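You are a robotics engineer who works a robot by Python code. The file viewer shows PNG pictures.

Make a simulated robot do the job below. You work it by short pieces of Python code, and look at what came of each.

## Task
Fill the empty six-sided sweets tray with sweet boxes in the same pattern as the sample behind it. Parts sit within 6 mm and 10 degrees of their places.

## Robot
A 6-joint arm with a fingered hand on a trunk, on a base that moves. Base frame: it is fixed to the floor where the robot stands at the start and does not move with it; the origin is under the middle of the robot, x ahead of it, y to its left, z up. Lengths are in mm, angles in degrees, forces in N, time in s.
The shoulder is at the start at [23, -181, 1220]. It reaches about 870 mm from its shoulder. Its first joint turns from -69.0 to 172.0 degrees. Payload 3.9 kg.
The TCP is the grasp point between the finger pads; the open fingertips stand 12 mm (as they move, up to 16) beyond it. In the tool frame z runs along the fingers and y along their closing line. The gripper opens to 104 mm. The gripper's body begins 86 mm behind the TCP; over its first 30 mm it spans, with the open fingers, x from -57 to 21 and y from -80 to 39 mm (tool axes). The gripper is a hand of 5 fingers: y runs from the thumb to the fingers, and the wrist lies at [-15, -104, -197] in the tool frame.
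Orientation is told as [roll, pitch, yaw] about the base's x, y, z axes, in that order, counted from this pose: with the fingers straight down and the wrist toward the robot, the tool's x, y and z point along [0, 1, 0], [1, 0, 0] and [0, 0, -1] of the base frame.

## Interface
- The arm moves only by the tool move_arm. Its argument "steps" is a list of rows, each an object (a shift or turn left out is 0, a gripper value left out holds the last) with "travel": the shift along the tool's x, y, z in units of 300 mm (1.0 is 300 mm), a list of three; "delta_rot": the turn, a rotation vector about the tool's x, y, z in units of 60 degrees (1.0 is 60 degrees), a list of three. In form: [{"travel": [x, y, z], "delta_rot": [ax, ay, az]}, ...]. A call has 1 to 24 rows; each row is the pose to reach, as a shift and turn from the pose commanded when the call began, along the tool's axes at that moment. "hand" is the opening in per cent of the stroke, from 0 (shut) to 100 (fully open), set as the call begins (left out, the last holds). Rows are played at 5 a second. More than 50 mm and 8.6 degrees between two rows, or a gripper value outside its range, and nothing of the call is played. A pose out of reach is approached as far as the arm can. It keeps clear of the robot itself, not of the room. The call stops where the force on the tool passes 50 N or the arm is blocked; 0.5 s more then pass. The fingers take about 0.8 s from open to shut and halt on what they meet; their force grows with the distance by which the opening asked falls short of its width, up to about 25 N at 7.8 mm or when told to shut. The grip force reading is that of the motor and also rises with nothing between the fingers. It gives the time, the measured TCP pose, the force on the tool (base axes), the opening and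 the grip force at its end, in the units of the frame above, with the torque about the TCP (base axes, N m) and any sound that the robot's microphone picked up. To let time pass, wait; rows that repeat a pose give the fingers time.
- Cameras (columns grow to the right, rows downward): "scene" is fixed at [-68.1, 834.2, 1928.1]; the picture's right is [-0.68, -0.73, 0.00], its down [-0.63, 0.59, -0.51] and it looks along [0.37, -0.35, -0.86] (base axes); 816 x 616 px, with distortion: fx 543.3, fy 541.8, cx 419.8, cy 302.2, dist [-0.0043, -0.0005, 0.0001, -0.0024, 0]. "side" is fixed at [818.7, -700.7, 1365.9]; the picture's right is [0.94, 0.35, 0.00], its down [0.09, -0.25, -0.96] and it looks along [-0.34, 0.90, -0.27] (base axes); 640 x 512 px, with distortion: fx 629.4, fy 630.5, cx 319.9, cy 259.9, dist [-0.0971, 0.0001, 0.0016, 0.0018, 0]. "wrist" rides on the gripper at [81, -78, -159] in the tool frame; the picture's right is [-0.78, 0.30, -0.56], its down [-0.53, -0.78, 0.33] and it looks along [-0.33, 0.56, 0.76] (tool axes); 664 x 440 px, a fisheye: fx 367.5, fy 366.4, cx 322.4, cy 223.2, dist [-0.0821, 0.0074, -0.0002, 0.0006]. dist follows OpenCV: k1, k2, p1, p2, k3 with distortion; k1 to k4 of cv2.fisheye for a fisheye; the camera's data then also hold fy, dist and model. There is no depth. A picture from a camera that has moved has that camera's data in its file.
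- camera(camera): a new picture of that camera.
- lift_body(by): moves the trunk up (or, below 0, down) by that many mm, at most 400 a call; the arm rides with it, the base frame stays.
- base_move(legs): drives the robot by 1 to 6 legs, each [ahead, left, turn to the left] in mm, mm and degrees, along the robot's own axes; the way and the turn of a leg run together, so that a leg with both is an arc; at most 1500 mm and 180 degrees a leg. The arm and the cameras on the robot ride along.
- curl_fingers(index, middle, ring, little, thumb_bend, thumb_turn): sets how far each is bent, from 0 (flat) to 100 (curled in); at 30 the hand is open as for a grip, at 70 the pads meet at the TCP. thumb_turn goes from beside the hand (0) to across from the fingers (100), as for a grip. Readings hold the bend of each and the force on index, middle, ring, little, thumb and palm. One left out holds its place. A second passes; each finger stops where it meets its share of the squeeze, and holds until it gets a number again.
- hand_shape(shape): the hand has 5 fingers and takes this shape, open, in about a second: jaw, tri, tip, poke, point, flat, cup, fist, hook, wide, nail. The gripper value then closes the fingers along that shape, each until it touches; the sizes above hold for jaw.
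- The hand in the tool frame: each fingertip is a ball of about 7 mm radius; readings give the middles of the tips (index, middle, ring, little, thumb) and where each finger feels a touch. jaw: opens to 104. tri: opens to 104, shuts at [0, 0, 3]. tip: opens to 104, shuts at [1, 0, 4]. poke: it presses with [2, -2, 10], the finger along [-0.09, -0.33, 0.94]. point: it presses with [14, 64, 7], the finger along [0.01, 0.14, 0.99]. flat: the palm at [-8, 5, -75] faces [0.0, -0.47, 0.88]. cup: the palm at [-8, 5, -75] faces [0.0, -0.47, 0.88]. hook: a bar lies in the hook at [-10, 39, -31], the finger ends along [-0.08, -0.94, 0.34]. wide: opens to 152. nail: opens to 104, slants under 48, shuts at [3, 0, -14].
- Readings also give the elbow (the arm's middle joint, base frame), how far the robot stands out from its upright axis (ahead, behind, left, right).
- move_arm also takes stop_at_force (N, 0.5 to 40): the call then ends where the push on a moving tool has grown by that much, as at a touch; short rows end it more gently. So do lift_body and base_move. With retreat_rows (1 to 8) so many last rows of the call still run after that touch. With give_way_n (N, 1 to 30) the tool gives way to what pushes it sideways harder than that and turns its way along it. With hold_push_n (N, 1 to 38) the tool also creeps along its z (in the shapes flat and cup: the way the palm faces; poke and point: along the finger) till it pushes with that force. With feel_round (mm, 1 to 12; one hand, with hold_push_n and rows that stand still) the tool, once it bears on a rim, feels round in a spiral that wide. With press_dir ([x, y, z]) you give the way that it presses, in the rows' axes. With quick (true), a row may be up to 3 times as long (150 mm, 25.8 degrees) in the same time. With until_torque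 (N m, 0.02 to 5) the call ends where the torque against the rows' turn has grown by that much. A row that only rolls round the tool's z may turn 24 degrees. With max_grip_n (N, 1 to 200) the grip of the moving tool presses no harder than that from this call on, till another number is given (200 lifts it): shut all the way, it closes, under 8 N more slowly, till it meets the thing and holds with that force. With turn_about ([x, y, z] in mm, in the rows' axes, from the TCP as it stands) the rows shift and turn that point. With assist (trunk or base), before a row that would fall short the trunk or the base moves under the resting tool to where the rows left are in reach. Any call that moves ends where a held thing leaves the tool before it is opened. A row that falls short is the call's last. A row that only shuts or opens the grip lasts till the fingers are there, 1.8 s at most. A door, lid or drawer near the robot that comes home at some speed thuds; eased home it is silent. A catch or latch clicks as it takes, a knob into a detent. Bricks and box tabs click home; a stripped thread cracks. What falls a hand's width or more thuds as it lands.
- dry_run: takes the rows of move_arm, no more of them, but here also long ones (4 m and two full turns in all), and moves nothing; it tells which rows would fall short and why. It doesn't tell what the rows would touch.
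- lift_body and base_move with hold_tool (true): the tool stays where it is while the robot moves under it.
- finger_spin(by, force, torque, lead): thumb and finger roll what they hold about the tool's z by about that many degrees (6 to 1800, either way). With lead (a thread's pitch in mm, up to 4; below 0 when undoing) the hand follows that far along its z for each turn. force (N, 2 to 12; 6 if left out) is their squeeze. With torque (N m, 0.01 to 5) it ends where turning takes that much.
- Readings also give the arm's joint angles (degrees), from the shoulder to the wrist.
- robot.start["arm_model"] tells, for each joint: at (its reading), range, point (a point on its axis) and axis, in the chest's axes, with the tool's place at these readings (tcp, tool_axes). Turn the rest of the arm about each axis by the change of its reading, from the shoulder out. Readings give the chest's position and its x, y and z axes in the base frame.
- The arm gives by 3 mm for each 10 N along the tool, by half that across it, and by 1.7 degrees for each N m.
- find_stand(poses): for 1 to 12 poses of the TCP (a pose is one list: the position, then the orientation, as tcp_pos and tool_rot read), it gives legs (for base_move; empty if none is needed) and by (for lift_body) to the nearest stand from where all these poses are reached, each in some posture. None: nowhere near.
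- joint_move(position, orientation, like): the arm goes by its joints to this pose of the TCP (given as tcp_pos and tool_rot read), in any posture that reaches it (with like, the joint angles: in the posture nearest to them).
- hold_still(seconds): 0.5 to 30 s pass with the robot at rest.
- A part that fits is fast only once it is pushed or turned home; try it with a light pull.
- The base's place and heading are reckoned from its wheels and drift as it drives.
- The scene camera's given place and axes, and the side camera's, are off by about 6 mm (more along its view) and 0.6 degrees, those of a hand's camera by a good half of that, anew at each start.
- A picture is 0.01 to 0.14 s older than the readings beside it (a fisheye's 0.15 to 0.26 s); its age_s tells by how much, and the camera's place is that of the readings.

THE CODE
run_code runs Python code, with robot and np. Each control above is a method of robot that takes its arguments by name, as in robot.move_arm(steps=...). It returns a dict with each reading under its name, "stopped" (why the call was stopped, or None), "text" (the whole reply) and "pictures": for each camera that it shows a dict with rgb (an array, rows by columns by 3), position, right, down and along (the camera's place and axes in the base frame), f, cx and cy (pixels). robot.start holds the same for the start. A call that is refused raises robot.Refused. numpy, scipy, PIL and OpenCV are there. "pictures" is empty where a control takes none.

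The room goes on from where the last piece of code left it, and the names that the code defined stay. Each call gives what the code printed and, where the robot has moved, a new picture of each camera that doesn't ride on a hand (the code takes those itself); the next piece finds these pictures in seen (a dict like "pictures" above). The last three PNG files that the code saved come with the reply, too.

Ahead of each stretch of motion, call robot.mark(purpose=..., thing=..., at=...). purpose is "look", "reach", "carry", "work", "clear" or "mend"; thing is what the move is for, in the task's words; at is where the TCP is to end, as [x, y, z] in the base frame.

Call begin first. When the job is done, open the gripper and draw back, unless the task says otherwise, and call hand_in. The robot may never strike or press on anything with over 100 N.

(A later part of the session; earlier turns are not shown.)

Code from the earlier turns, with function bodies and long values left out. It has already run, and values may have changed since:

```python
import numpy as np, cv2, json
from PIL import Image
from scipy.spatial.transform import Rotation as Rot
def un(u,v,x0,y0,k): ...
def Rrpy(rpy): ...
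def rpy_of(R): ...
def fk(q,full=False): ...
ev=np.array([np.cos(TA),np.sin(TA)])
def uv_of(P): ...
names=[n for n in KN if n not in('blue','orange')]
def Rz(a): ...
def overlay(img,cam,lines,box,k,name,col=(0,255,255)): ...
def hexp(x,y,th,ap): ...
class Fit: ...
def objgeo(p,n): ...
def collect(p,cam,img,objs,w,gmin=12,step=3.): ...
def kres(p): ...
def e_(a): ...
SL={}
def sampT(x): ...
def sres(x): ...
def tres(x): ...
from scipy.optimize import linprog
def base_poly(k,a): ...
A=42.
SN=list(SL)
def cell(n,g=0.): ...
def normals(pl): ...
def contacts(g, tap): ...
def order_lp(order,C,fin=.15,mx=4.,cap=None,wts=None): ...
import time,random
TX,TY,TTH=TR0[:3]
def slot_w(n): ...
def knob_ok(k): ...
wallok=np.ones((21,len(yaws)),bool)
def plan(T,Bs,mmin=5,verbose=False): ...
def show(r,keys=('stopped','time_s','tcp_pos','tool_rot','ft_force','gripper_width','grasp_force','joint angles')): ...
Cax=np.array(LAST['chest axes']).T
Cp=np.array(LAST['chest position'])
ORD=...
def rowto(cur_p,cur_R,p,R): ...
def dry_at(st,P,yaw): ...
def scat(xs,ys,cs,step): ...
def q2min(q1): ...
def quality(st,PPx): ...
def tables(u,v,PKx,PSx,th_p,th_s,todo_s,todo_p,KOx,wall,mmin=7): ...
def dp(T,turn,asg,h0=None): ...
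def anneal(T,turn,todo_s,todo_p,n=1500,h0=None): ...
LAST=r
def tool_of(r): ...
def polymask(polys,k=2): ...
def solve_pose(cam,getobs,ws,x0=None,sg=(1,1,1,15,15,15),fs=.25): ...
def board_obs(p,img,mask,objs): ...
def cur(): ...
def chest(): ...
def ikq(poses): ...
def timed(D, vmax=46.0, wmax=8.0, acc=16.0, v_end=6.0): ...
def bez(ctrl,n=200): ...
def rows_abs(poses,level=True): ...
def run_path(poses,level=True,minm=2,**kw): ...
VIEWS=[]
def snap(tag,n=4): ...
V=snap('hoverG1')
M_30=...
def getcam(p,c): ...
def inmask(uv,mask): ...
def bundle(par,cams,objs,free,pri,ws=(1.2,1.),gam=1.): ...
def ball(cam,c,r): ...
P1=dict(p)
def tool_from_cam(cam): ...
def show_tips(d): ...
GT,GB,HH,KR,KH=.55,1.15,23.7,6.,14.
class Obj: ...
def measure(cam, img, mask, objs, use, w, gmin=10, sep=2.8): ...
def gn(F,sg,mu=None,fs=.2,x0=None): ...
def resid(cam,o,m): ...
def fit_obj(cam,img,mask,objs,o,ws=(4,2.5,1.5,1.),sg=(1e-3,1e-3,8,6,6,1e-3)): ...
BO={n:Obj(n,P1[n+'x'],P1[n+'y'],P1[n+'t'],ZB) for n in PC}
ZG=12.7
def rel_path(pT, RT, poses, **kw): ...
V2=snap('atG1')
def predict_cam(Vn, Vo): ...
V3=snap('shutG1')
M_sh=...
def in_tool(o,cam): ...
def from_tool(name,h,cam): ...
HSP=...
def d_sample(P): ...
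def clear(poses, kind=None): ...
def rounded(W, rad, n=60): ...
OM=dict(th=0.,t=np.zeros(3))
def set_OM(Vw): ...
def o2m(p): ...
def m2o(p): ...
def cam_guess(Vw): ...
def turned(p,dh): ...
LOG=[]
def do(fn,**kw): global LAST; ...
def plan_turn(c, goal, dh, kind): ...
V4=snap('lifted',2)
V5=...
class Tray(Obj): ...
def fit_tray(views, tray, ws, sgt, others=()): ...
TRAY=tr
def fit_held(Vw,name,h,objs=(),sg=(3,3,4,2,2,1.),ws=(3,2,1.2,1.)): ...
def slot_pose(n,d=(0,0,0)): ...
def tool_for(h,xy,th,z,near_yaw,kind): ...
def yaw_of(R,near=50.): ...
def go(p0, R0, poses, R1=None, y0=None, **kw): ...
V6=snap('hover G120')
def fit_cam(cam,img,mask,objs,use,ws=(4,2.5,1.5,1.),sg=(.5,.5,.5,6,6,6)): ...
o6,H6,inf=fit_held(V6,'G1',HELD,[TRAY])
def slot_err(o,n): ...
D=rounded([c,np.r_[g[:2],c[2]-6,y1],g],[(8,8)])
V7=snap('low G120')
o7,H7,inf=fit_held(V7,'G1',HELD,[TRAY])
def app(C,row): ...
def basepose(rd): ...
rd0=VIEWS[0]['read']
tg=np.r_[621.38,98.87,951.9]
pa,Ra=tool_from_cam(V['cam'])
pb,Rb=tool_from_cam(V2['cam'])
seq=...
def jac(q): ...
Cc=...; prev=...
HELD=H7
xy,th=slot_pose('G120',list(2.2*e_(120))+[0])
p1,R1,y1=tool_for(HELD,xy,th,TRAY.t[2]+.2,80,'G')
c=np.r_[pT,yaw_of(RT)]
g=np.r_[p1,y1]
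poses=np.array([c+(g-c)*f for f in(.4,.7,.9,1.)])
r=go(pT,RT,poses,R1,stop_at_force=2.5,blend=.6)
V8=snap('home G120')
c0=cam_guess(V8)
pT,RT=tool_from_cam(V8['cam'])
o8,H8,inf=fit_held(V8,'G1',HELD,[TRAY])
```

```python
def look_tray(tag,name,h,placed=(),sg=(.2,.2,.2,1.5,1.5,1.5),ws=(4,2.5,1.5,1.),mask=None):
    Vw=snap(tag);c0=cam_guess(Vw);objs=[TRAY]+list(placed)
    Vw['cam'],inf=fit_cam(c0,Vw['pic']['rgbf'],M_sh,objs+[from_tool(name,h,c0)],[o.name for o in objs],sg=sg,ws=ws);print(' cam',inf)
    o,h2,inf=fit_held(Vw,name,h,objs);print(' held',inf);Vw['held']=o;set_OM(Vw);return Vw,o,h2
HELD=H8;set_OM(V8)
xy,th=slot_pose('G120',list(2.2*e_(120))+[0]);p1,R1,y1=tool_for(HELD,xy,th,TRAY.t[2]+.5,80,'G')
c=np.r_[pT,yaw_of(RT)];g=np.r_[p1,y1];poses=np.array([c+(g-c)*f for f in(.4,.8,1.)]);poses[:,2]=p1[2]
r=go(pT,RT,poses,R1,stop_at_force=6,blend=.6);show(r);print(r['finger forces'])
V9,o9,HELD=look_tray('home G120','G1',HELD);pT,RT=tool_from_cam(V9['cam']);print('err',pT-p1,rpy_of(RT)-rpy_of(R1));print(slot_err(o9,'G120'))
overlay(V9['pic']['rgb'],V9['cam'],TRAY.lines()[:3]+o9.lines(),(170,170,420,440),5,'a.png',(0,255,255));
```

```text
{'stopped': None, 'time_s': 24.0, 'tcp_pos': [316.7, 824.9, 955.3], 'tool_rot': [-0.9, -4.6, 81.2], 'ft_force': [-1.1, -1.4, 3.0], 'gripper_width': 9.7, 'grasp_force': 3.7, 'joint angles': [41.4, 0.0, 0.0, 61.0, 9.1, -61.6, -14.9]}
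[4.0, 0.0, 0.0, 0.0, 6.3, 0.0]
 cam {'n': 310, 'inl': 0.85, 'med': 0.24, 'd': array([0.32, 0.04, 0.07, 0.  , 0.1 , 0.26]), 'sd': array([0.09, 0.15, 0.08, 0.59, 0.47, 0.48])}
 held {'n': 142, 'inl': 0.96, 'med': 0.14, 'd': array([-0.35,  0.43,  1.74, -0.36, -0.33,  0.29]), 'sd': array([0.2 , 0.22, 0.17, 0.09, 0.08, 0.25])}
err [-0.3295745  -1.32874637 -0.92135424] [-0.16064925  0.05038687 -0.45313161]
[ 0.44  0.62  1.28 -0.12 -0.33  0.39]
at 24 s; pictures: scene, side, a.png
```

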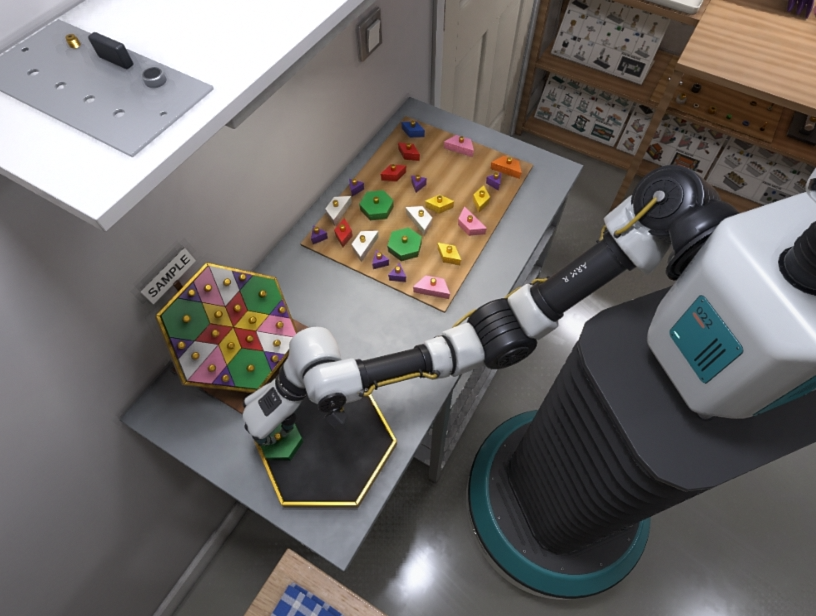

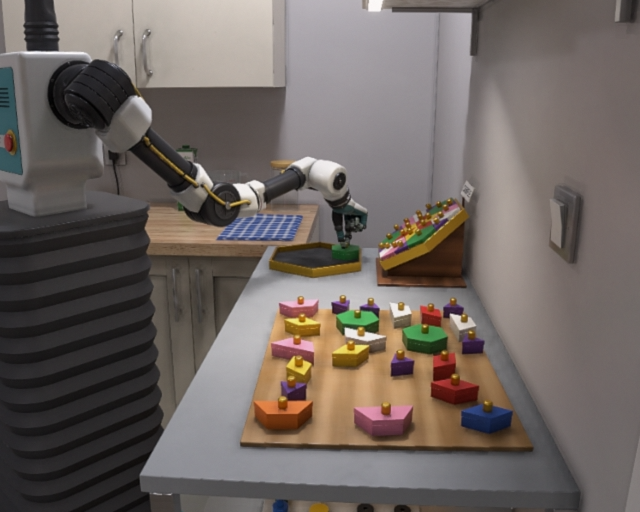

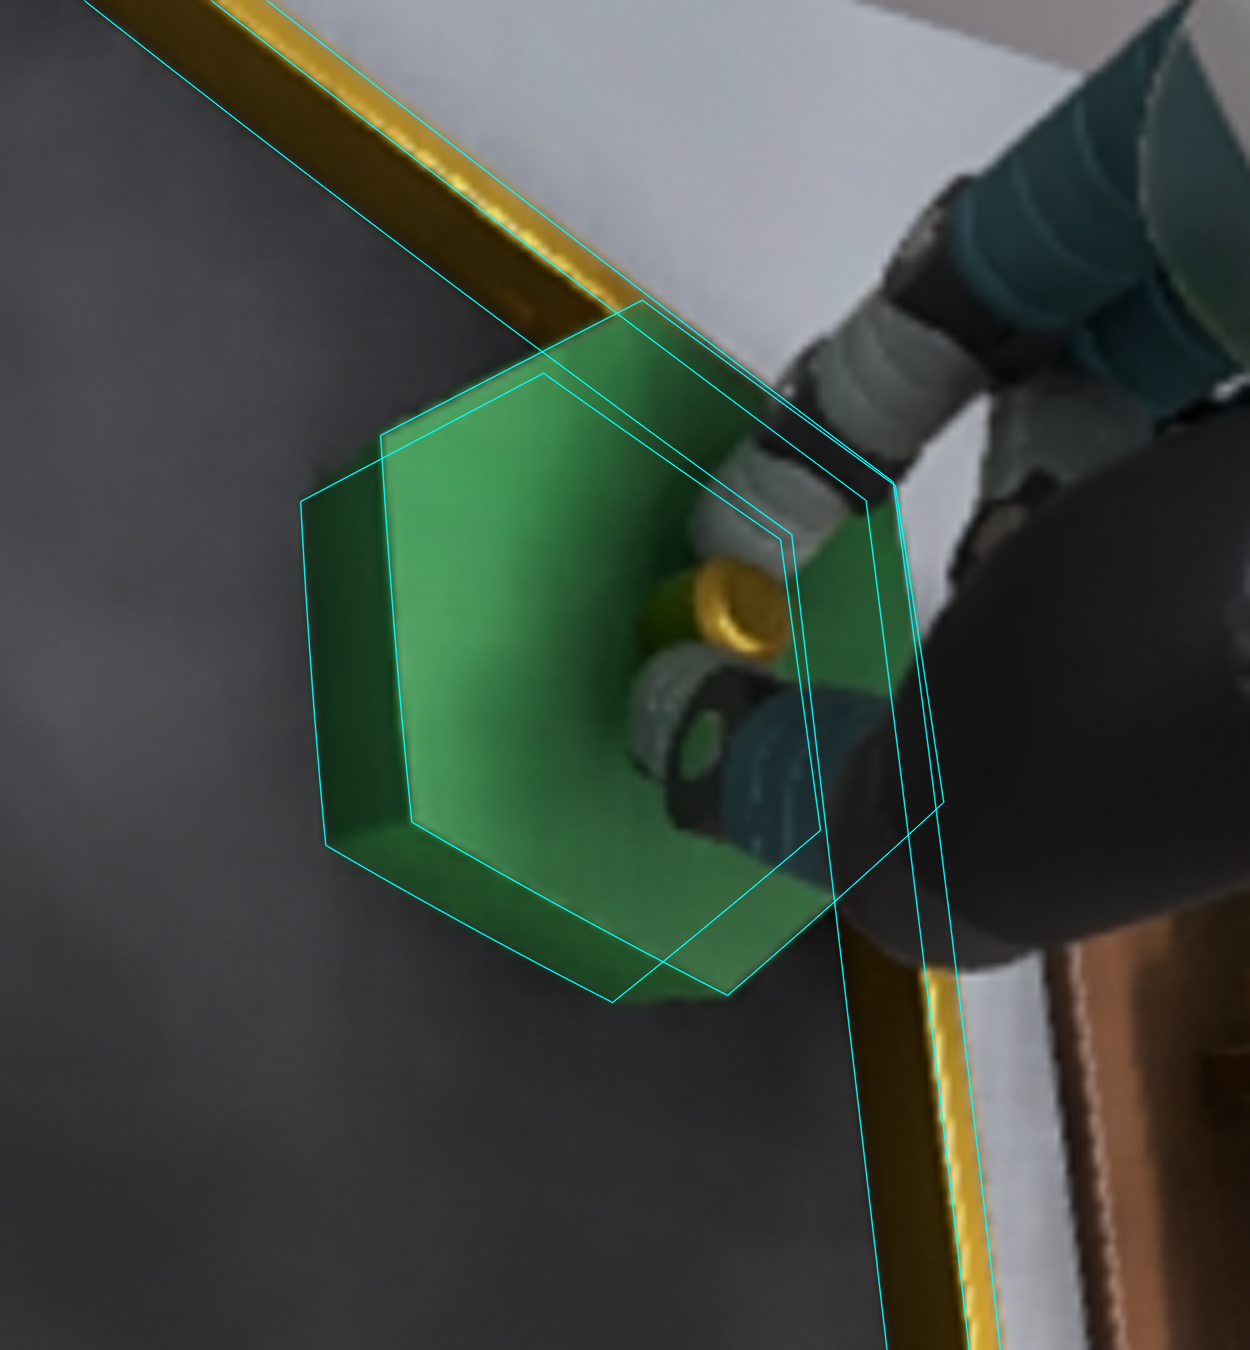

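```python
C=contacts(.55,109.75)
def order_lp2(order,C,fixed={},fin=.25,mx=7.,detail=False,push=0.0):
    idx={n:k for k,n in enumerate(order)};N=len(order);W=9;nv=N*W;Aa=[];b=[]
    # per piece: final dx,dy,dth ; entry dx,dy ; margin in four steps of falling worth
    def add(row,n,nn,pt,sg,entry):
        k=idx[n]*W;r=pt-SL[n][0]*A
        row[k+(3 if entry else 0):k+(5 if entry else 2)]+=sg*nn;row[k+2]+=sg*np.radians(1)*(r[0]*nn[1]-r[1]*nn[0])
    for i,j,nn,pt,gap in C:
        late=i if j=='rim' or idx[i]>idx[j] else j
        if late in fixed: continue
        for entry in(0,1):
            row=np.zeros(nv);add(row,i,nn,pt,1,entry and late==i)
            if j!='rim': add(row,j,nn,pt,-1,entry and late==j)
            if entry: row[idx[late]*W+5:idx[late]*W+9]=1
            Aa.append(row);b.append(gap-(0 if entry else fin))
    c=np.zeros(nv);bd=[]
    for k,n in enumerate(order):
        c[k*W+5:k*W+9]=[-10,-4,-1.5,-.5]
        bd+=([(v,v) for v in fixed[n]] if n in fixed else [(-3.2,3.2),(-3.2,3.2),(0,0)])+[(-mx,mx),(-mx,mx),(0,1.2),(0,.6),(0,.6),(0,.6)]
    r=linprog(c,A_ub=np.array(Aa),b_ub=b,bounds=bd,method='highs')
    if r.x is None: return 1e3,None
    X=r.x.reshape(N,W);return r.fun+N*15.6,np.c_[X[:,:5],X[:,5:].sum(1)]
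v,X=order_lp2(ORD,C);print(v,dict(zip(ORD,X[:,5].round(1))))
t0=time.time();best=(v,list(ORD));o_=list(ORD);random.seed(1)
def connected(o):
    adj={n:set() for n in SN}
    for i,j,nn,pt,g in C:
        if j=='rim' or abs(g-1.1)<1e-6: adj[i].add((j,round(np.degrees(np.arctan2(nn[1],nn[0]))))) 
        if j!='rim' and abs(g-1.1)<1e-6: adj[j].add((i,round(np.degrees(np.arctan2(-nn[1],-nn[0])))))
    return adj
ADJ=connected(ORD)
def supported(o):
    # each box should find two walls to be pushed against
    return sum(len({a%180 for m,a in ADJ[n] if m=='rim' or m in o[:k]})<2 for k,n in enumerate(o))
v+=2*supported(o_);print(v)
while time.time()-t0<50:
    o2=list(o_);n=o2.pop(random.randrange(1,21));o2.insert(random.randrange(1,21),n)
    if supported(o2)>0 and supported(o2)>=supported(o_): continue
    v2=order_lp2(o2,C)[0]+2*supported(o2)
    if v2<=v-.5*(1-(time.time()-t0)/50)*np.log(random.random()): v,o_=v2,o2
    if v<best[0]: best=(v,o_)
v,X=order_lp2(best[1],C);print(v,supported(best[1]))
for n,x in zip(best[1],X): print(n,x.round(1))
```

```text
3.616906196372156 {'G120': np.float64(3.0), 'T150': np.float64(3.0), 'T90': np.float64(3.0), 'W180': np.float64(3.0), 'P180': np.float64(3.0), 'R150': np.float64(3.0), 'T210': np.float64(3.0), 'P60': np.float64(3.0), 'Y90': np.float64(2.4), 'Y210': np.float64(3.0), 'W60': np.float64(1.9), 'R30': np.float64(3.0), 'G240': np.float64(2.4), 'R270': np.float64(3.0), 'T30': np.float64(2.4), 'Y330': np.float64(3.0), 'T270': np.float64(3.0), 'G0': np.float64(1.9), 'W300': np.float64(2.4), 'P300': np.float64(2.4), 'T330': np.float64(3.0)}
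3.616906196372156
1.1073714686760923 0
G120 [-0.5  0.9  0.   7.  -7.   3. ]
T150 [-1.9 -1.4  0.  -1.9 -7.   3. ]
W180 [-1.4 -0.6  0.   5.5 -7.   3. ]
P180 [-1.2  0.3  0.   7.  -7.   3. ]
T210 [-0.  -1.8  0.   7.  -7.   3. ]
G240 [-0.5 -0.9  0.   7.   1.8  3. ]
T90 [-1.5  0.9  0.   7.  -7.   3. ]
P60 [ 0.2  0.9  0.   2.6 -7.   3. ]
T270 [-1.5 -0.9  0.   7.   1.8  3. ]
W300 [ 0.2 -0.9  0.   2.6  7.   3. ]
W60 [-0.5  1.5  0.  -2.2 -7.   3. ]
P300 [-0.5 -1.5  0.  -2.2  7.   3. ]
T330 [-0.6 -2.9  0.  -3.2  7.   3. ]
Y90 [ 0.   2.9  0.  -2.9 -7.   3. ]
R270 [ 0.  -2.9  0.  -0.2  2.1  2.9]
R150 [-2.3  1.8  0.   0.9 -1.6  2.6]
T30 [-0.8  1.1  0.  -3.2 -7.   3. ]
Y210 [-2.3 -1.8  0.   0.4  0.4  2.5]
R30 [-1.3  2.3  0.  -0.3 -1.4  3. ]
Y330 [-1.3 -2.3  0.   0.3  0.4  3. ]
G0 [-2.8 -1.3  0.  -1.2 -0.   2.2]
at 24 s; pictures: none, as the robot has not moved
```

```python
cands=[['G120','T150','T90','W180','R150','Y90','P60','P180','T210','Y210','G240','R270','T270','W300','W60','R30','T30','P300','T330','Y330','G0'],
['G120','T150','T90','W180','R150','Y90','P60','P180','T210','G240','Y210','R270','T270','W300','W60','P300','T330','T30','R30','Y330','G0'],
['G120','T150','T90','W180','P180','T210','R150','Y90','P60','W60','Y210','G240','T270','R270','W300','P300','T330','T30','R30','Y330','G0'],
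['G120','T150','T90','W180','P180','T210','R150','Y90','P60','W60','Y210','G240','T270','R270','W300','P300','T330','T30','Y330','R30','G0']]
def replan(order,done,used,n=1200,h0=None,mmin=7):
    global ORD,Cax,Cp,TX,TY,TTH
    ORD=order;TX,TY,TTH=TRAY.t[0],TRAY.t[1],TRAY.th
    b,Rb=basepose(LAST);pc,Rc=chest();Cax=Rb.T@Rc;Cp=Rb.T@(pc-b)+[2.7,.9,0];u,v=uv_of(o2m(np.r_[b,0]))
    PKx=np.array([list(BO[n].t[:2])+[952] if n in BO else [500,300,952] for n in names]);PSx=np.array([list(slot_w(n)[0])+[953] for n in ORD]);KOx=np.array([knob_ok(k) for k in range(21)])
    ts_=[j for j,n in enumerate(ORD) if n not in done];tp_=[i for i,n in enumerate(names) if n not in used]
    T,turn=tables(u,v,PKx,PSx,[BO[n].th if n in BO else 0 for n in names],[slot_w(n)[1] for n in ORD],ts_,tp_,KOx,wallok,mmin)
    return anneal(T,turn,ts_,tp_,n,h0 if h0 is not None else LAST['robot x, y, heading'][2])
PL={}
for o_ in cands:
    v,X=order_lp2(o_,C);c,path=replan(o_,['G120'],['G1']);hs=np.ravel([[68,68]]+[[p[2],p[3]] for p in path]);PL[tuple(o_)]=path
    print(round(v,1),X[:,5].round(1),round(c,1),(np.diff(hs)!=0).sum())
```

```text
6.4 [3.  3.  3.  3.  3.  3.  1.8 1.5 3.  3.  2.5 3.  2.4 3.  1.8 3.  2.4 3.
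 3.  2.4 2.4] 55.4 14
6.5 [3.  3.  3.  3.  3.  3.  1.8 1.5 3.  3.  2.2 3.  2.4 3.  1.8 3.  3.  3.
 2.5 3.  2.4] 54.9 15
2.5 [3.  3.  3.  3.  3.  3.  3.  3.  2.4 2.4 3.  1.9 3.  2.6 3.  3.  3.  3.
 2.5 2.8 2.5] 57.7 16
2.5 [3.  3.  3.  3.  3.  3.  3.  3.  2.4 2.4 3.  1.9 3.  2.6 3.  3.  3.  3.
 2.8 2.5 2.5] 56.0 14
at 24 s; pictures: none, as the robot has not moved
```

```python
ORD=cands[3];PATH=PL[tuple(ORD)]
for p_ in PATH: print([x if isinstance(x,str) else float(x) for x in p_])
from scipy.optimize import minimize
def plen(D): return np.maximum(np.linalg.norm(np.diff(D[:,:3],axis=0),axis=1),np.abs(np.diff(D[:,3]))*4).sum()
def plan_direct(c,goal,kind,zt,up,dn):
    # map frame; straight up, across by one via point, straight down
    def build(x,n=20):
        a=np.r_[c[:2],zt,c[3]];b=np.r_[goal[:2],zt,goal[3]];m=(a+b)/2+[x[0],x[1],0,x[2]];L=np.linalg.norm((b-a)[:2])
        return rounded([c,a,m,b,goal],[(zt-c[2]-up,50),(L,L),(50,max(zt-goal[2]-dn,1))],n)
    def cost(x):
        D=build(x,8);m=ikq(m2o(D))[1];k=D[:,2]>zt-15
        return plen(D)+.02*np.abs(x).sum()+30*max(0,min(8,m[0],m[-1])-.5-m.min())+15*max(0,22-clear(D[k],kind).min())
    r=minimize(cost,np.zeros(3),method='Nelder-Mead',options=dict(initial_simplex=np.vstack([np.zeros(3),np.diag([-60,-40,15])]),maxfev=120))
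    return build(r.x,50)
def timed2(D,vmax=46.,wmax=8.,acc=14.,tail=(6,3,1.3)):
    # like timed, with a soft arrival made of a few short last rows
    ds=np.maximum(np.linalg.norm(np.diff(D[:,:3],axis=0),axis=1),np.abs(np.diff(D[:,3]))*vmax/wmax);S=np.r_[0,np.cumsum(np.maximum(ds,1e-6))];Se=S[-1]-sum(tail)
    s=np.linspace(0,Se,400);v=np.minimum(vmax,np.minimum(np.sqrt(8**2+2*acc*s),np.sqrt((tail[0]*1.4)**2+2*acc*.8*(Se-s))));t=np.r_[0,np.cumsum(np.diff(s)/(.5*(v[1:]+v[:-1])))]
    n=max(1,int(np.ceil(t[-1])));ss=np.r_[np.interp(np.linspace(0,t[-1],n+1)[1:],t,s),Se+np.cumsum(tail)]
    return np.stack([np.interp(ss,S,D[:,k]) for k in range(4)],1)
GOFF=np.array([.2,-.9])   # knob in the tool's x,y when pinched
def grasp_pose(o,yaw,dz=0):
    R=Rrpy([0,0,yaw]);return np.r_[o.t[:2]-(R@np.r_[GOFF,0])[:2],o.t[2]+HH+ZG+dz,yaw]
def now_map():
    p,R=tool_of(LAST);Q=Rz(OM['th']);return Q@p+OM['t'],Q@R
PLACED={'G120':Obj('G120',*o9.t[:2],o9.th,TRAY.t[2])};USED=['G1'];del BO['G1']
sl,pc_,hp,hs,yw,Dy,mg=PATH[0];pT,RT=now_map()
D=plan_direct(np.r_[pT,yaw_of(RT)],grasp_pose(BO[pc_],yw,19),None,1000,14,6);poses=timed2(D);print(len(poses),poses.round(),ikq(m2o(poses))[1].round(),clear(poses).round())
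```

```text
['T150', 'T4', 68.0, 68.0, 45.0, 32.0, 12.0]
['T90', 'T6', 68.0, 68.0, -5.0, 7.0, 8.0]
['W180', 'W3', 68.0, 68.0, 110.0, -3.0, 9.0]
['P180', 'P2', 40.0, 72.0, -10.0, 113.0, 15.0]
['T210', 'T1', 36.0, 68.0, 95.0, 38.0, 9.0]
['R150', 'R2', 68.0, 68.0, -65.0, 186.0, 8.0]
['Y90', 'Y2', 56.0, 56.0, 130.0, -30.0, 7.0]
['P60', 'P1', 40.0, 68.0, -30.0, 142.0, 14.0]
['W60', 'W2', 52.0, 52.0, 110.0, -4.0, 11.0]
['Y210', 'Y3', 52.0, 68.0, 150.0, -48.0, 13.0]
['G240', 'G3', 68.0, 68.0, 165.0, -18.0, 9.0]
['T270', 'T3', 68.0, 68.0, -10.0, 140.0, 8.0]
['R270', 'R3', 68.0, 68.0, 80.0, 60.0, 10.0]
['W300', 'W1', 68.0, 76.0, -15.0, 116.0, 14.0]
['P300', 'P3', 52.0, 64.0, 110.0, 12.0, 10.0]
['T330', 'T5', 64.0, 64.0, 120.0, -19.0, 10.0]
['T30', 'T2', 48.0, 48.0, -15.0, 133.0, 9.0]
['Y330', 'Y1', 48.0, 60.0, 150.0, -48.0, 7.0]
['R30', 'R1', 60.0, 60.0, -40.0, 126.0, 8.0]
['G0', 'G2', 60.0, 60.0, 75.0, 52.0, 9.0]
18 [[ 319.  826.  967.   81.]
 [ 325.  817.  990.   80.]
 [ 345.  787. 1000.   78.]
 [ 369.  751. 1000.   76.]
 [ 394.  716. 1000.   73.]
 [ 420.  681. 1000.   71.]
 [ 445.  646. 1000.   68.]
 [ 472.  612. 1000.   66.]
 [ 500.  579. 1000.   63.]
 [ 530.  547. 1000.   60.]
 [ 562.  518. 1000.   56.]
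 [ 599.  499. 1000.   52.]
 [ 630.  489.  999.   48.]
 [ 650.  481.  991.   46.]
 [ 657.  479.  981.   45.]
 [ 657.  479.  975.   45.]
 [ 657.  479.  972.   45.]
 [ 657.  479.  971.   45.]] [18. 20. 24. 30. 32. 33. 33. 29. 24. 20. 17. 16. 17. 18. 17. 16. 16. 16.] [50. 57. 49. 36. 26. 17.  9. 11. 19. 33. 65. 57. 31. 14.  8.  8.  8.  8.]
at 24 s; pictures: none, as the robot has not moved
```

```python
cA=getcam(P1,'A');print([uv_of(cA.onz(un(u,v,0,0,2),909.7)).round() for u,v in[(420,105),(500,187),(600,300),(660,370)]],[uv_of(V['cam'].onz(un(u,v,0,0,2),909.7)).round() for u,v in[(400,28),(600,138),(800,275)]])
HSP[3]=[5,37,-50,12]
def plan_direct(c,goal,kind,zt,up,dn):
    def build(x,n=20):
        a=np.r_[c[:2],zt,c[3]];b=np.r_[goal[:2],zt,goal[3]];m=a+(b-a)*(.5+.3*np.tanh(x[2]/50));m[:2]+=x[0]*ev;m[3]+=x[1];L=np.linalg.norm((b-a)[:2])
        return rounded([c,a,m,b,goal],[(zt-c[2]-up,50),(.4*L,.4*L),(50,max(zt-goal[2]-dn,1))],n)
    def cost(x):
        D=build(x,14);m=ikq(m2o(D[::2]))[1];cl=clear(D,kind);k=(D[:,2]>zt-15)&(np.linalg.norm(D[:,:2]-goal[:2],axis=1)>30)&(np.linalg.norm(D[:,:2]-c[:2],axis=1)>30)
        return plen(D)+.03*np.abs(x).sum()+30*max(0,min(8,m[0],m[-1])-.5-m.min())+15*max(0,22-cl[k].min())
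    x0=min((np.array([a,b,0.]) for a in(30,0,-40,-80,-120) for b in(-40,0,40)),key=cost)
    r=minimize(cost,x0,method='Nelder-Mead',options=dict(initial_simplex=np.vstack([x0,x0+np.diag([-20,15,20])]),maxfev=100))
    return build(r.x,50)
D=plan_direct(np.r_[pT,yaw_of(RT)],grasp_pose(BO[pc_],yw,19),None,1000,14,6);poses=timed2(D);print(len(poses),ikq(m2o(poses))[1].round(),clear(poses).round())
print(poses.round()[::2])
```

```text
[array([464., 836.]), array([351., 841.]), array([219., 842.]), array([142., 843.])] [array([100., 839.]), array([-27., 842.]), array([-170.,  843.])]
18 [18. 20. 24. 30. 31. 32. 32. 28. 24. 21. 19. 18. 17. 18. 17. 16. 16. 16.] [50. 58. 54. 47. 38. 28. 21. 22. 29. 35. 63. 50. 28. 13.  8.  8.  8.  8.]
[[ 319.  826.  967.   81.]
 [ 339.  783. 1000.   80.]
 [ 380.  707. 1000.   78.]
 [ 431.  637. 1000.   73.]
 [ 494.  577. 1000.   67.]
 [ 567.  530. 1000.   57.]
 [ 632.  493.  999.   48.]
 [ 657.  479.  981.   45.]
 [ 657.  479.  972.   45.]]
at 24 s; pictures: none, as the robot has not moved
```

```python
def clear(poses,kind=None):
    H=HSP if kind is None else np.vstack([HSP,[0,0,22,{'G':45,'T':28,'R':39,'Y':39,'P':48,'W':48}[kind]]])
    ps=np.radians(poses[:,3])[:,None];X=poses[:,0:1]-np.sin(ps)*H[:,0]+np.cos(ps)*H[:,1];Y=poses[:,1:2]+np.cos(ps)*H[:,0]+np.sin(ps)*H[:,1];Z=poses[:,2:3]-H[:,2]
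    P=np.stack([X,Y,Z],-1);return np.minimum((d_sample(P)-H[:,3]).min(1),(842-(X*ev[0]+Y*ev[1])-H[:,3]).min(1))
NM={'G':'green six-sided sweet box','T':'purple triangular sweet box','R':'red diamond sweet box','Y':'yellow diamond sweet box','P':'pink trapezoid sweet box','W':'white trapezoid sweet box'}
def mark(purpose,k,pm): robot.mark(purpose=purpose,thing=NM[k[0]],at=[float(v) for v in m2o(np.array(pm[:3],float)).round()])
def go(p0,R0,poses,R1=None,y0=None,stay=0,**kw):
    y0=yaw_of(R0,poses[0][3]) if y0 is None else y0;E0=Rot.from_matrix(Rrpy([0,0,y0]).T@R0).as_rotvec();E1=np.zeros(3) if R1 is None else Rot.from_matrix(Rrpy([0,0,poses[-1][3]]).T@R1).as_rotvec()
    ds=np.linalg.norm(np.diff(np.vstack([p0,poses[:,:3]]),axis=0),axis=1)+1e-6;f=np.minimum(1,np.cumsum(ds)/ds.sum()/kw.pop('blend',1.))
    q,m=ikq(m2o(poses));assert m.min()>2,('margin',m.round())
    rows=[{'travel':[0,0,0],'delta_rot':[0,0,0]}]*stay+[rowto(p0,R0,q[:3],Rrpy([0,0,q[3]])@Rot.from_rotvec(E0+(E1-E0)*a).as_matrix()) for q,a in zip(poses,f)]
    if len(poses)>8:
        t=robot.dry_run(steps=rows[:24])['text'];assert t.startswith('every'),t
    return do('move_arm',steps=rows,**kw)
mark('reach','T',grasp_pose(BO[pc_],yw))
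r=go(pT,RT,poses,stay=1,hand=27,blend=.8);show(r)
M_27=M_30|polymask([[(620,530),(630,500),(700,440),(720,480),(670,555),(635,555)],[(578,620),(625,610),(690,630),(690,700),(580,690)]])
def look_board(tag,name,mask=None,ws=(6,4,2.5,1.5,1.),sg=(.3,.3,.3,4,4,4)):
    mask=M_27 if mask is None else mask
    Vw=snap(tag);c0=cam_guess(Vw);img=Vw['pic']['rgbf'];objs=list(BO.values())
    vis=[o.name for o in objs if o.name!=name and inmask(c0.proj(o.t+[0,0,HH])[None],mask)[0]]
    use=vis if len(vis)>=3 else vis+[name]
    Vw['cam'],inf=fit_cam(c0,img,mask,objs,use,sg=sg,ws=ws);print(' cam',inf,len(vis))
    o,inf2=fit_obj(Vw['cam'],img,mask,objs,BO[name]);print(' box',inf2);set_OM(Vw);Vw['box']=o;return Vw,o,inf,inf2
Vh,o,inf,inf2=look_board('hover '+pc_,pc_);pT,RT=tool_from_cam(Vh['cam']);print('err',pT-poses[-1][:3],rpy_of(RT))
overlay(Vh['pic']['rgb'],Vh['cam'],o.lines()+[b.lines()[0] for b in BO.values() if np.linalg.norm(b.t-o.t)<250],(0,0,664,440),2,'a.png',(0,0,255));
```

```text
{'stopped': None, 'time_s': 29.1, 'tcp_pos': [653.8, 477.5, 970.3], 'tool_rot': [0.1, -0.3, 44.8], 'ft_force': [-0.7, -0.6, 0.4], 'gripper_width': 28.1, 'grasp_force': 0.1, 'joint angles': [21.4, 50.9, 0.0, 65.0, 43.7, -57.5, 4.4]}
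 cam {'n': 334, 'inl': 0.79, 'med': 0.26, 'd': array([ 0.13, -0.15,  0.07,  1.83, -1.55,  2.54]), 'sd': array([0.12, 0.1 , 0.05, 0.39, 0.44, 0.25])} 2
 box {'n': 80, 'inl': 0.89, 'med': 0.24, 'd': array([-0.  , -0.  ,  0.34, -0.04,  0.16, -0.  ]), 'sd': array([0.  , 0.  , 0.23, 0.05, 0.08, 0.  ])}
err [ 1.22890571 -0.7656274  -2.55644834] [-0.09300917 -0.25380733 44.54690531]
at 29 s; pictures: scene, side, a.png
```

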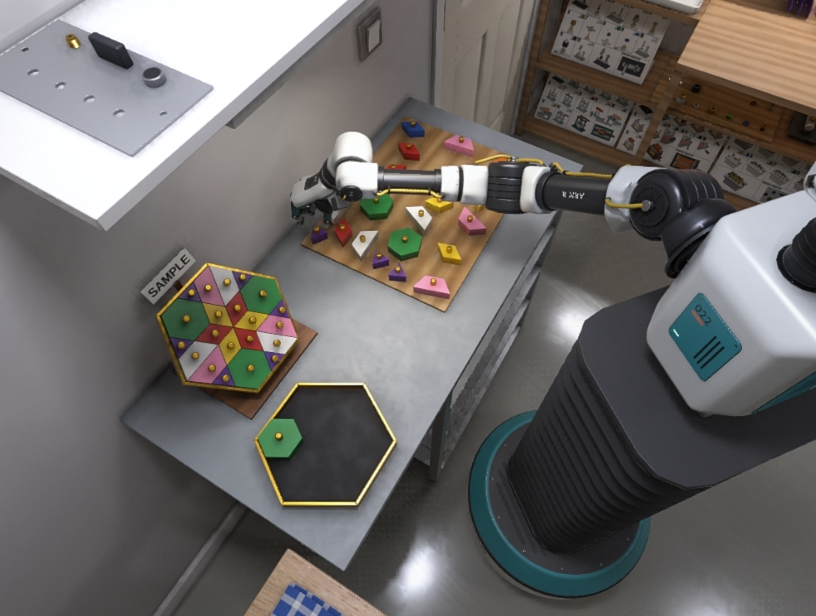

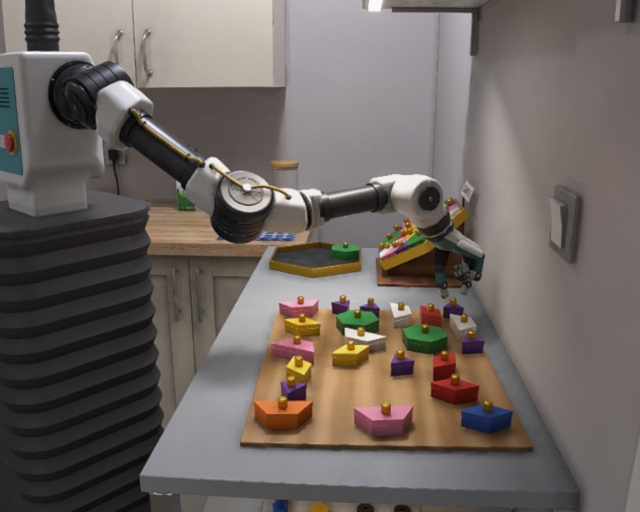

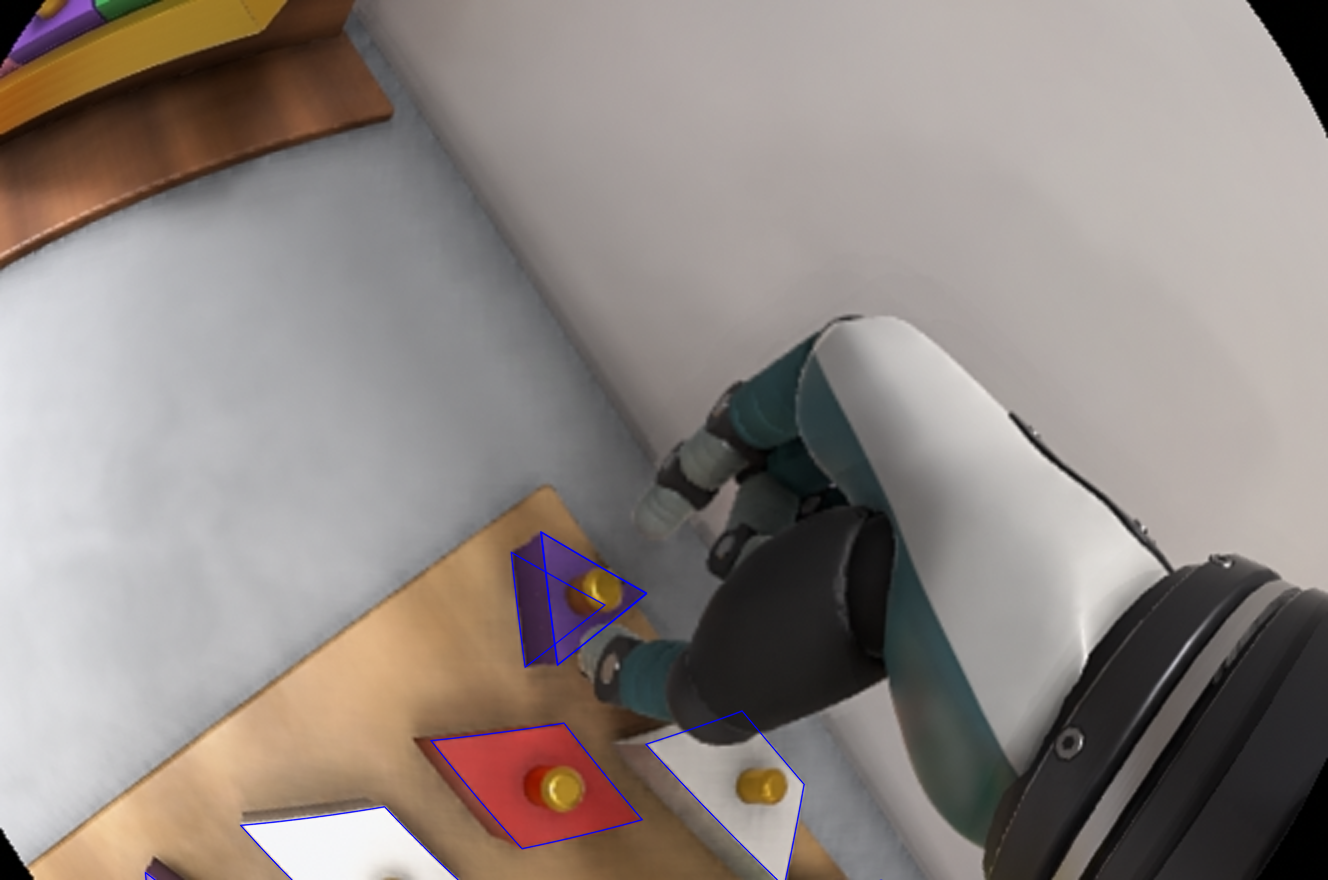

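```python
ZOFF={'tray':-.3,'board':-2.6}
ERR=[]
def note_err(tag,p1,R1,Vw):
    p,R=tool_from_cam(Vw['cam']);e=np.r_[p-p1,np.degrees(Rot.from_matrix(R@R1.T).as_rotvec())];ERR.append((tag,len(LOG)-1,e));print(' err',tag,e.round(2));return e
def descend_grip(name,Vh,o):
    pT,RT=tool_from_cam(Vh['cam']);c=np.r_[pT,yaw_of(RT,Vh['read']['tool_rot'][2] if Vh['read']['tool_rot'][2]>-110 else 190)];g=grasp_pose(o,c[3])
    lat=np.linalg.norm((g-c)[:2]);D=bez([c,np.r_[g[:2],c[2]-(3 if lat<4 else 0),g[3]],np.r_[g[:2],c[2]-8,g[3]],g]);poses=timed2(D,vmax=12,acc=8,tail=(3.5,1.5))
    mark('reach',name,g);BO[name]=o
    r=go(pT,RT,poses,stop_at_force=5) if False else go(pT,RT,poses);show(r,('stopped','time_s','ft_force','joint angles'))
    Va,o,_,_=look_board('at '+name,name,ws=(4,2.5,1.5,1.),sg=(.2,.2,.2,2,2,2));note_err('down',g[:3],Rrpy([0,0,g[3]]),Va);return Va,o
def grip(name,Va,o,F=4):
    pT,RT=tool_from_cam(Va['cam']);g=grasp_pose(o,yaw_of(RT));d=RT.T@(g[:3]-pT);print(' rest (tool axes)',d.round(2))
    row=rowto(pT,RT,g[:3],RT) if (abs(d[0])>.9 or abs(d[1])>1.6 or abs(d[2])>1.3) else {'travel':[0,0,0],'delta_rot':[0,0,0]}
    r=do('move_arm',steps=[row]*2,hand=0,max_grip_n=F);print(r['stopped'],r['time_s'],r['gripper_width'],r['finger forces'],r.get('touch'));BO[name]=o
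    Vs,o2,_,inf=look_board('shut '+name,name,mask=M_sh,ws=(3,2,1.2,1.),sg=(.2,.2,.2,1.5,1.5,1.5));h=in_tool(o2,Vs['cam']);print(' in tool',h[0].round(2));return Vs,o2,h
Va,o=descend_grip(pc_,Vh,o)
Vs,o,HELD=grip(pc_,Va,o)
Image.fromarray(np.hstack([overlay(v['pic']['rgb'],v['cam'],v['box'].lines(),(230,220,380,380),5,None,(0,255,255)) for v in(Va,Vs)])).save('a.png')
```

```text
{'stopped': None, 'time_s': 30.3, 'ft_force': [1.0, 0.1, 0.4], 'joint angles': [21.3, 49.6, 0.0, 63.4, 42.9, -55.8, 3.7]}
 cam {'n': 311, 'inl': 0.84, 'med': 0.21, 'd': array([ 0.05,  0.09,  0.09, -1.72, -0.39, -0.32]), 'sd': array([0.1 , 0.08, 0.04, 0.32, 0.37, 0.21])} 2
 box {'n': 71, 'inl': 0.89, 'med': 0.18, 'd': array([-0.  , -0.  ,  0.32,  0.02,  0.11, -0.  ]), 'sd': array([0.  , 0.  , 0.26, 0.06, 0.08, 0.  ])}
 err down [-1.31 -0.37  1.3   0.13  0.01  0.07]
 rest (tool axes) [-0.6   1.28  1.3 ]
None 31.2 4.1 [1.9, 0.1, 0.0, 0.0, 1.8, 0.0] [[1.5, 5.0, 5.2], None, None, None, [-0.3, -8.0, 4.1]]
 cam {'n': 328, 'inl': 0.8, 'med': 0.2, 'd': array([ 0.19, -0.01,  0.23,  0.23, -1.  ,  1.79]), 'sd': array([0.1 , 0.08, 0.04, 0.32, 0.36, 0.21])} 2
 box {'n': 53, 'inl': 0.79, 'med': 0.21, 'd': array([ 0.  ,  0.  , -0.1 ,  0.02,  0.  ,  0.  ]), 'sd': array([0.  , 0.  , 0.35, 0.07, 0.14, 0.  ])}
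 in tool [ 0.48 -1.96 35.77]
at 31 s; pictures: scene, side, a.png
```

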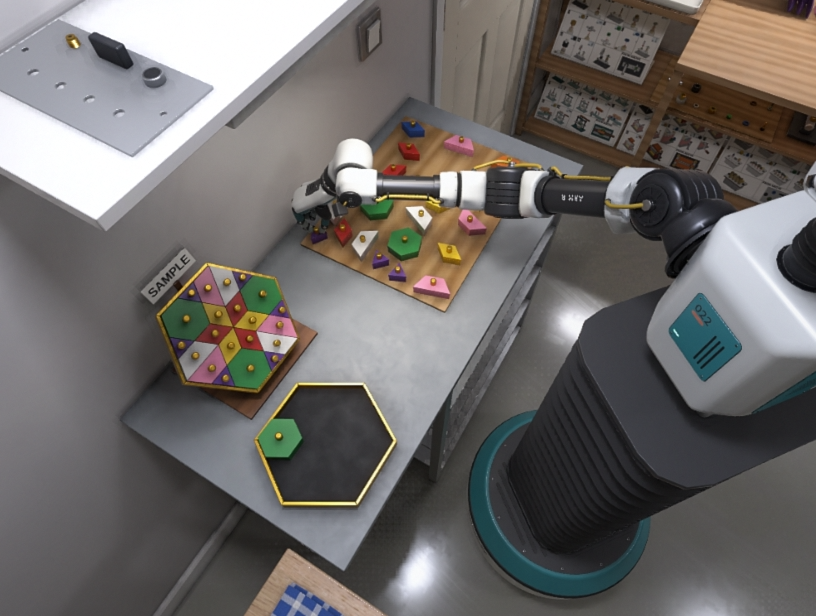

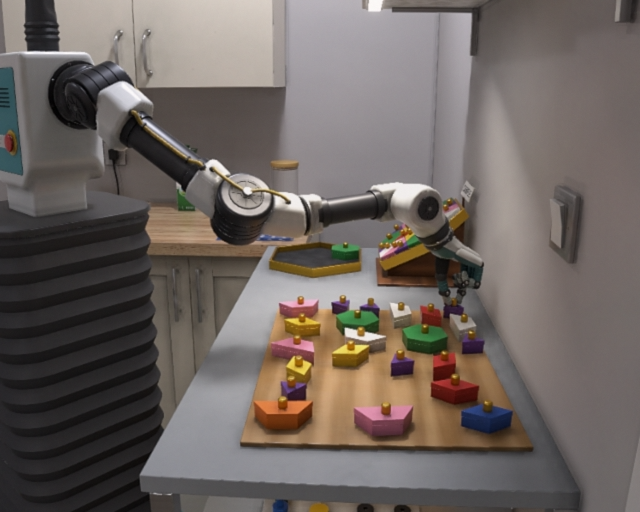

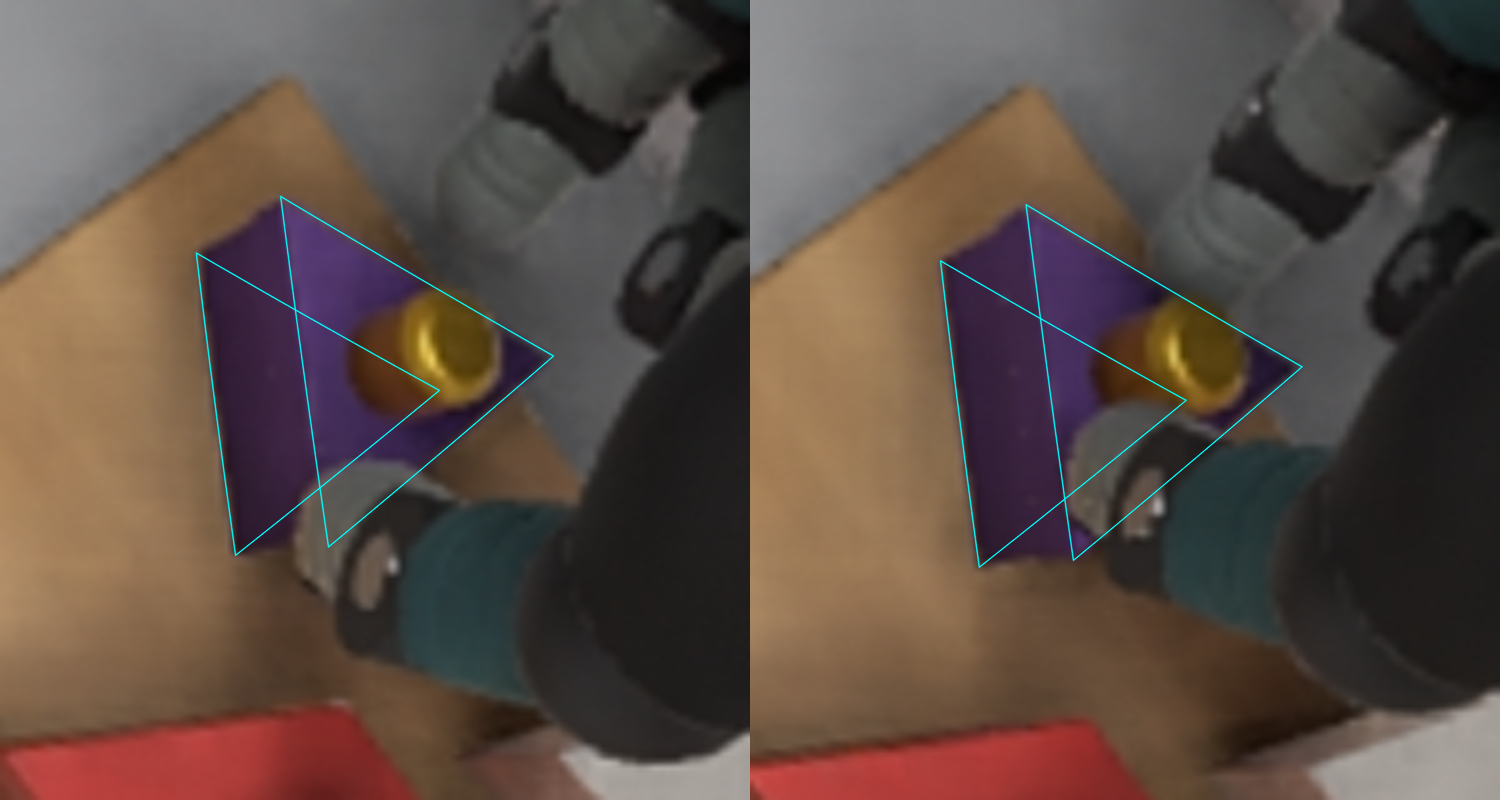

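```python
r=robot.camera(camera='wrist');print(r['text'],r['taken'],r['pictures']['wrist']['age_s'])
Vs2,o2,_,inf=look_board('shut2 '+pc_,pc_,mask=M_sh,ws=(3,2,1.2,1.),sg=(.2,.2,.2,1.5,1.5,1.5));print(in_tool(o2,Vs2['cam'])[0].round(2),tool_from_cam(Vs2['cam'])[0]-tool_from_cam(Vs['cam'])[0])
print(np.abs(Vs2['pic']['rgbf']-Vs['pic']['rgbf']).mean(),Vs2['pic']['position'],Vs['pic']['position'],Va['pic']['position'],[ (v['tag'],v['pic']['age_s']) for v in VIEWS])
for l in LOG[-3:]: print(l['after']['time_s'],len(l['kw']['steps']),l['after']['tcp_pos'],l['after']['joint angles'],np.array(l['kw']['steps'][-1]['travel'])*300)
```

```text
taken  0.23
 cam {'n': 328, 'inl': 0.8, 'med': 0.19, 'd': array([ 0.24, -0.02,  0.18, -0.15, -0.82,  0.17]), 'sd': array([0.1 , 0.08, 0.04, 0.32, 0.36, 0.21])} 2
 box {'n': 53, 'inl': 0.79, 'med': 0.22, 'd': array([ 0.  ,  0.  , -0.11,  0.01, -0.03,  0.  ]), 'sd': array([0.  , 0.  , 0.35, 0.07, 0.14, 0.  ])}
[ 0.47 -1.99 35.75] [ 0.01983811 -0.00103765 -0.01691006]
2.2547252 [ 542.1  481.1 1112.8] [ 542.1  481.1 1112.8] [ 541.2  480.4 1113. ] [('over', 0.202), ('hoverG1', 0.211), ('atG1', 0.214), ('shutG1', 0.226), ('lifted', 0.222), ('turned', 0.215), ('hover G120', 0.215), ('low G120', 0.228), ('home G120', 0.223), ('home G120', 0.222), ('hover T4', 0.23), ('at T4', 0.198), ('shut T4', 0.23), ('shut2 T4', 0.23)]
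29.1 19 [653.8, 477.5, 970.3] [21.4, 50.9, 0.0, 65.0, 43.7, -57.5, 4.4] [-388.94769508 -287.73369868  -34.46358271]
30.3 4 [652.9, 477.2, 955.9] [21.3, 49.6, 0.0, 63.4, 42.9, -55.8, 3.7] [ 1.56789117 -0.325882   16.43974796]
31.2 2 [653.7, 477.8, 954.9] [22.1, 49.2, 0.0, 62.4, 42.8, -55.7, 2.9] [-0.59604422  1.28347594  1.30266552]
at 31 s; pictures: none, as the robot has not moved
```

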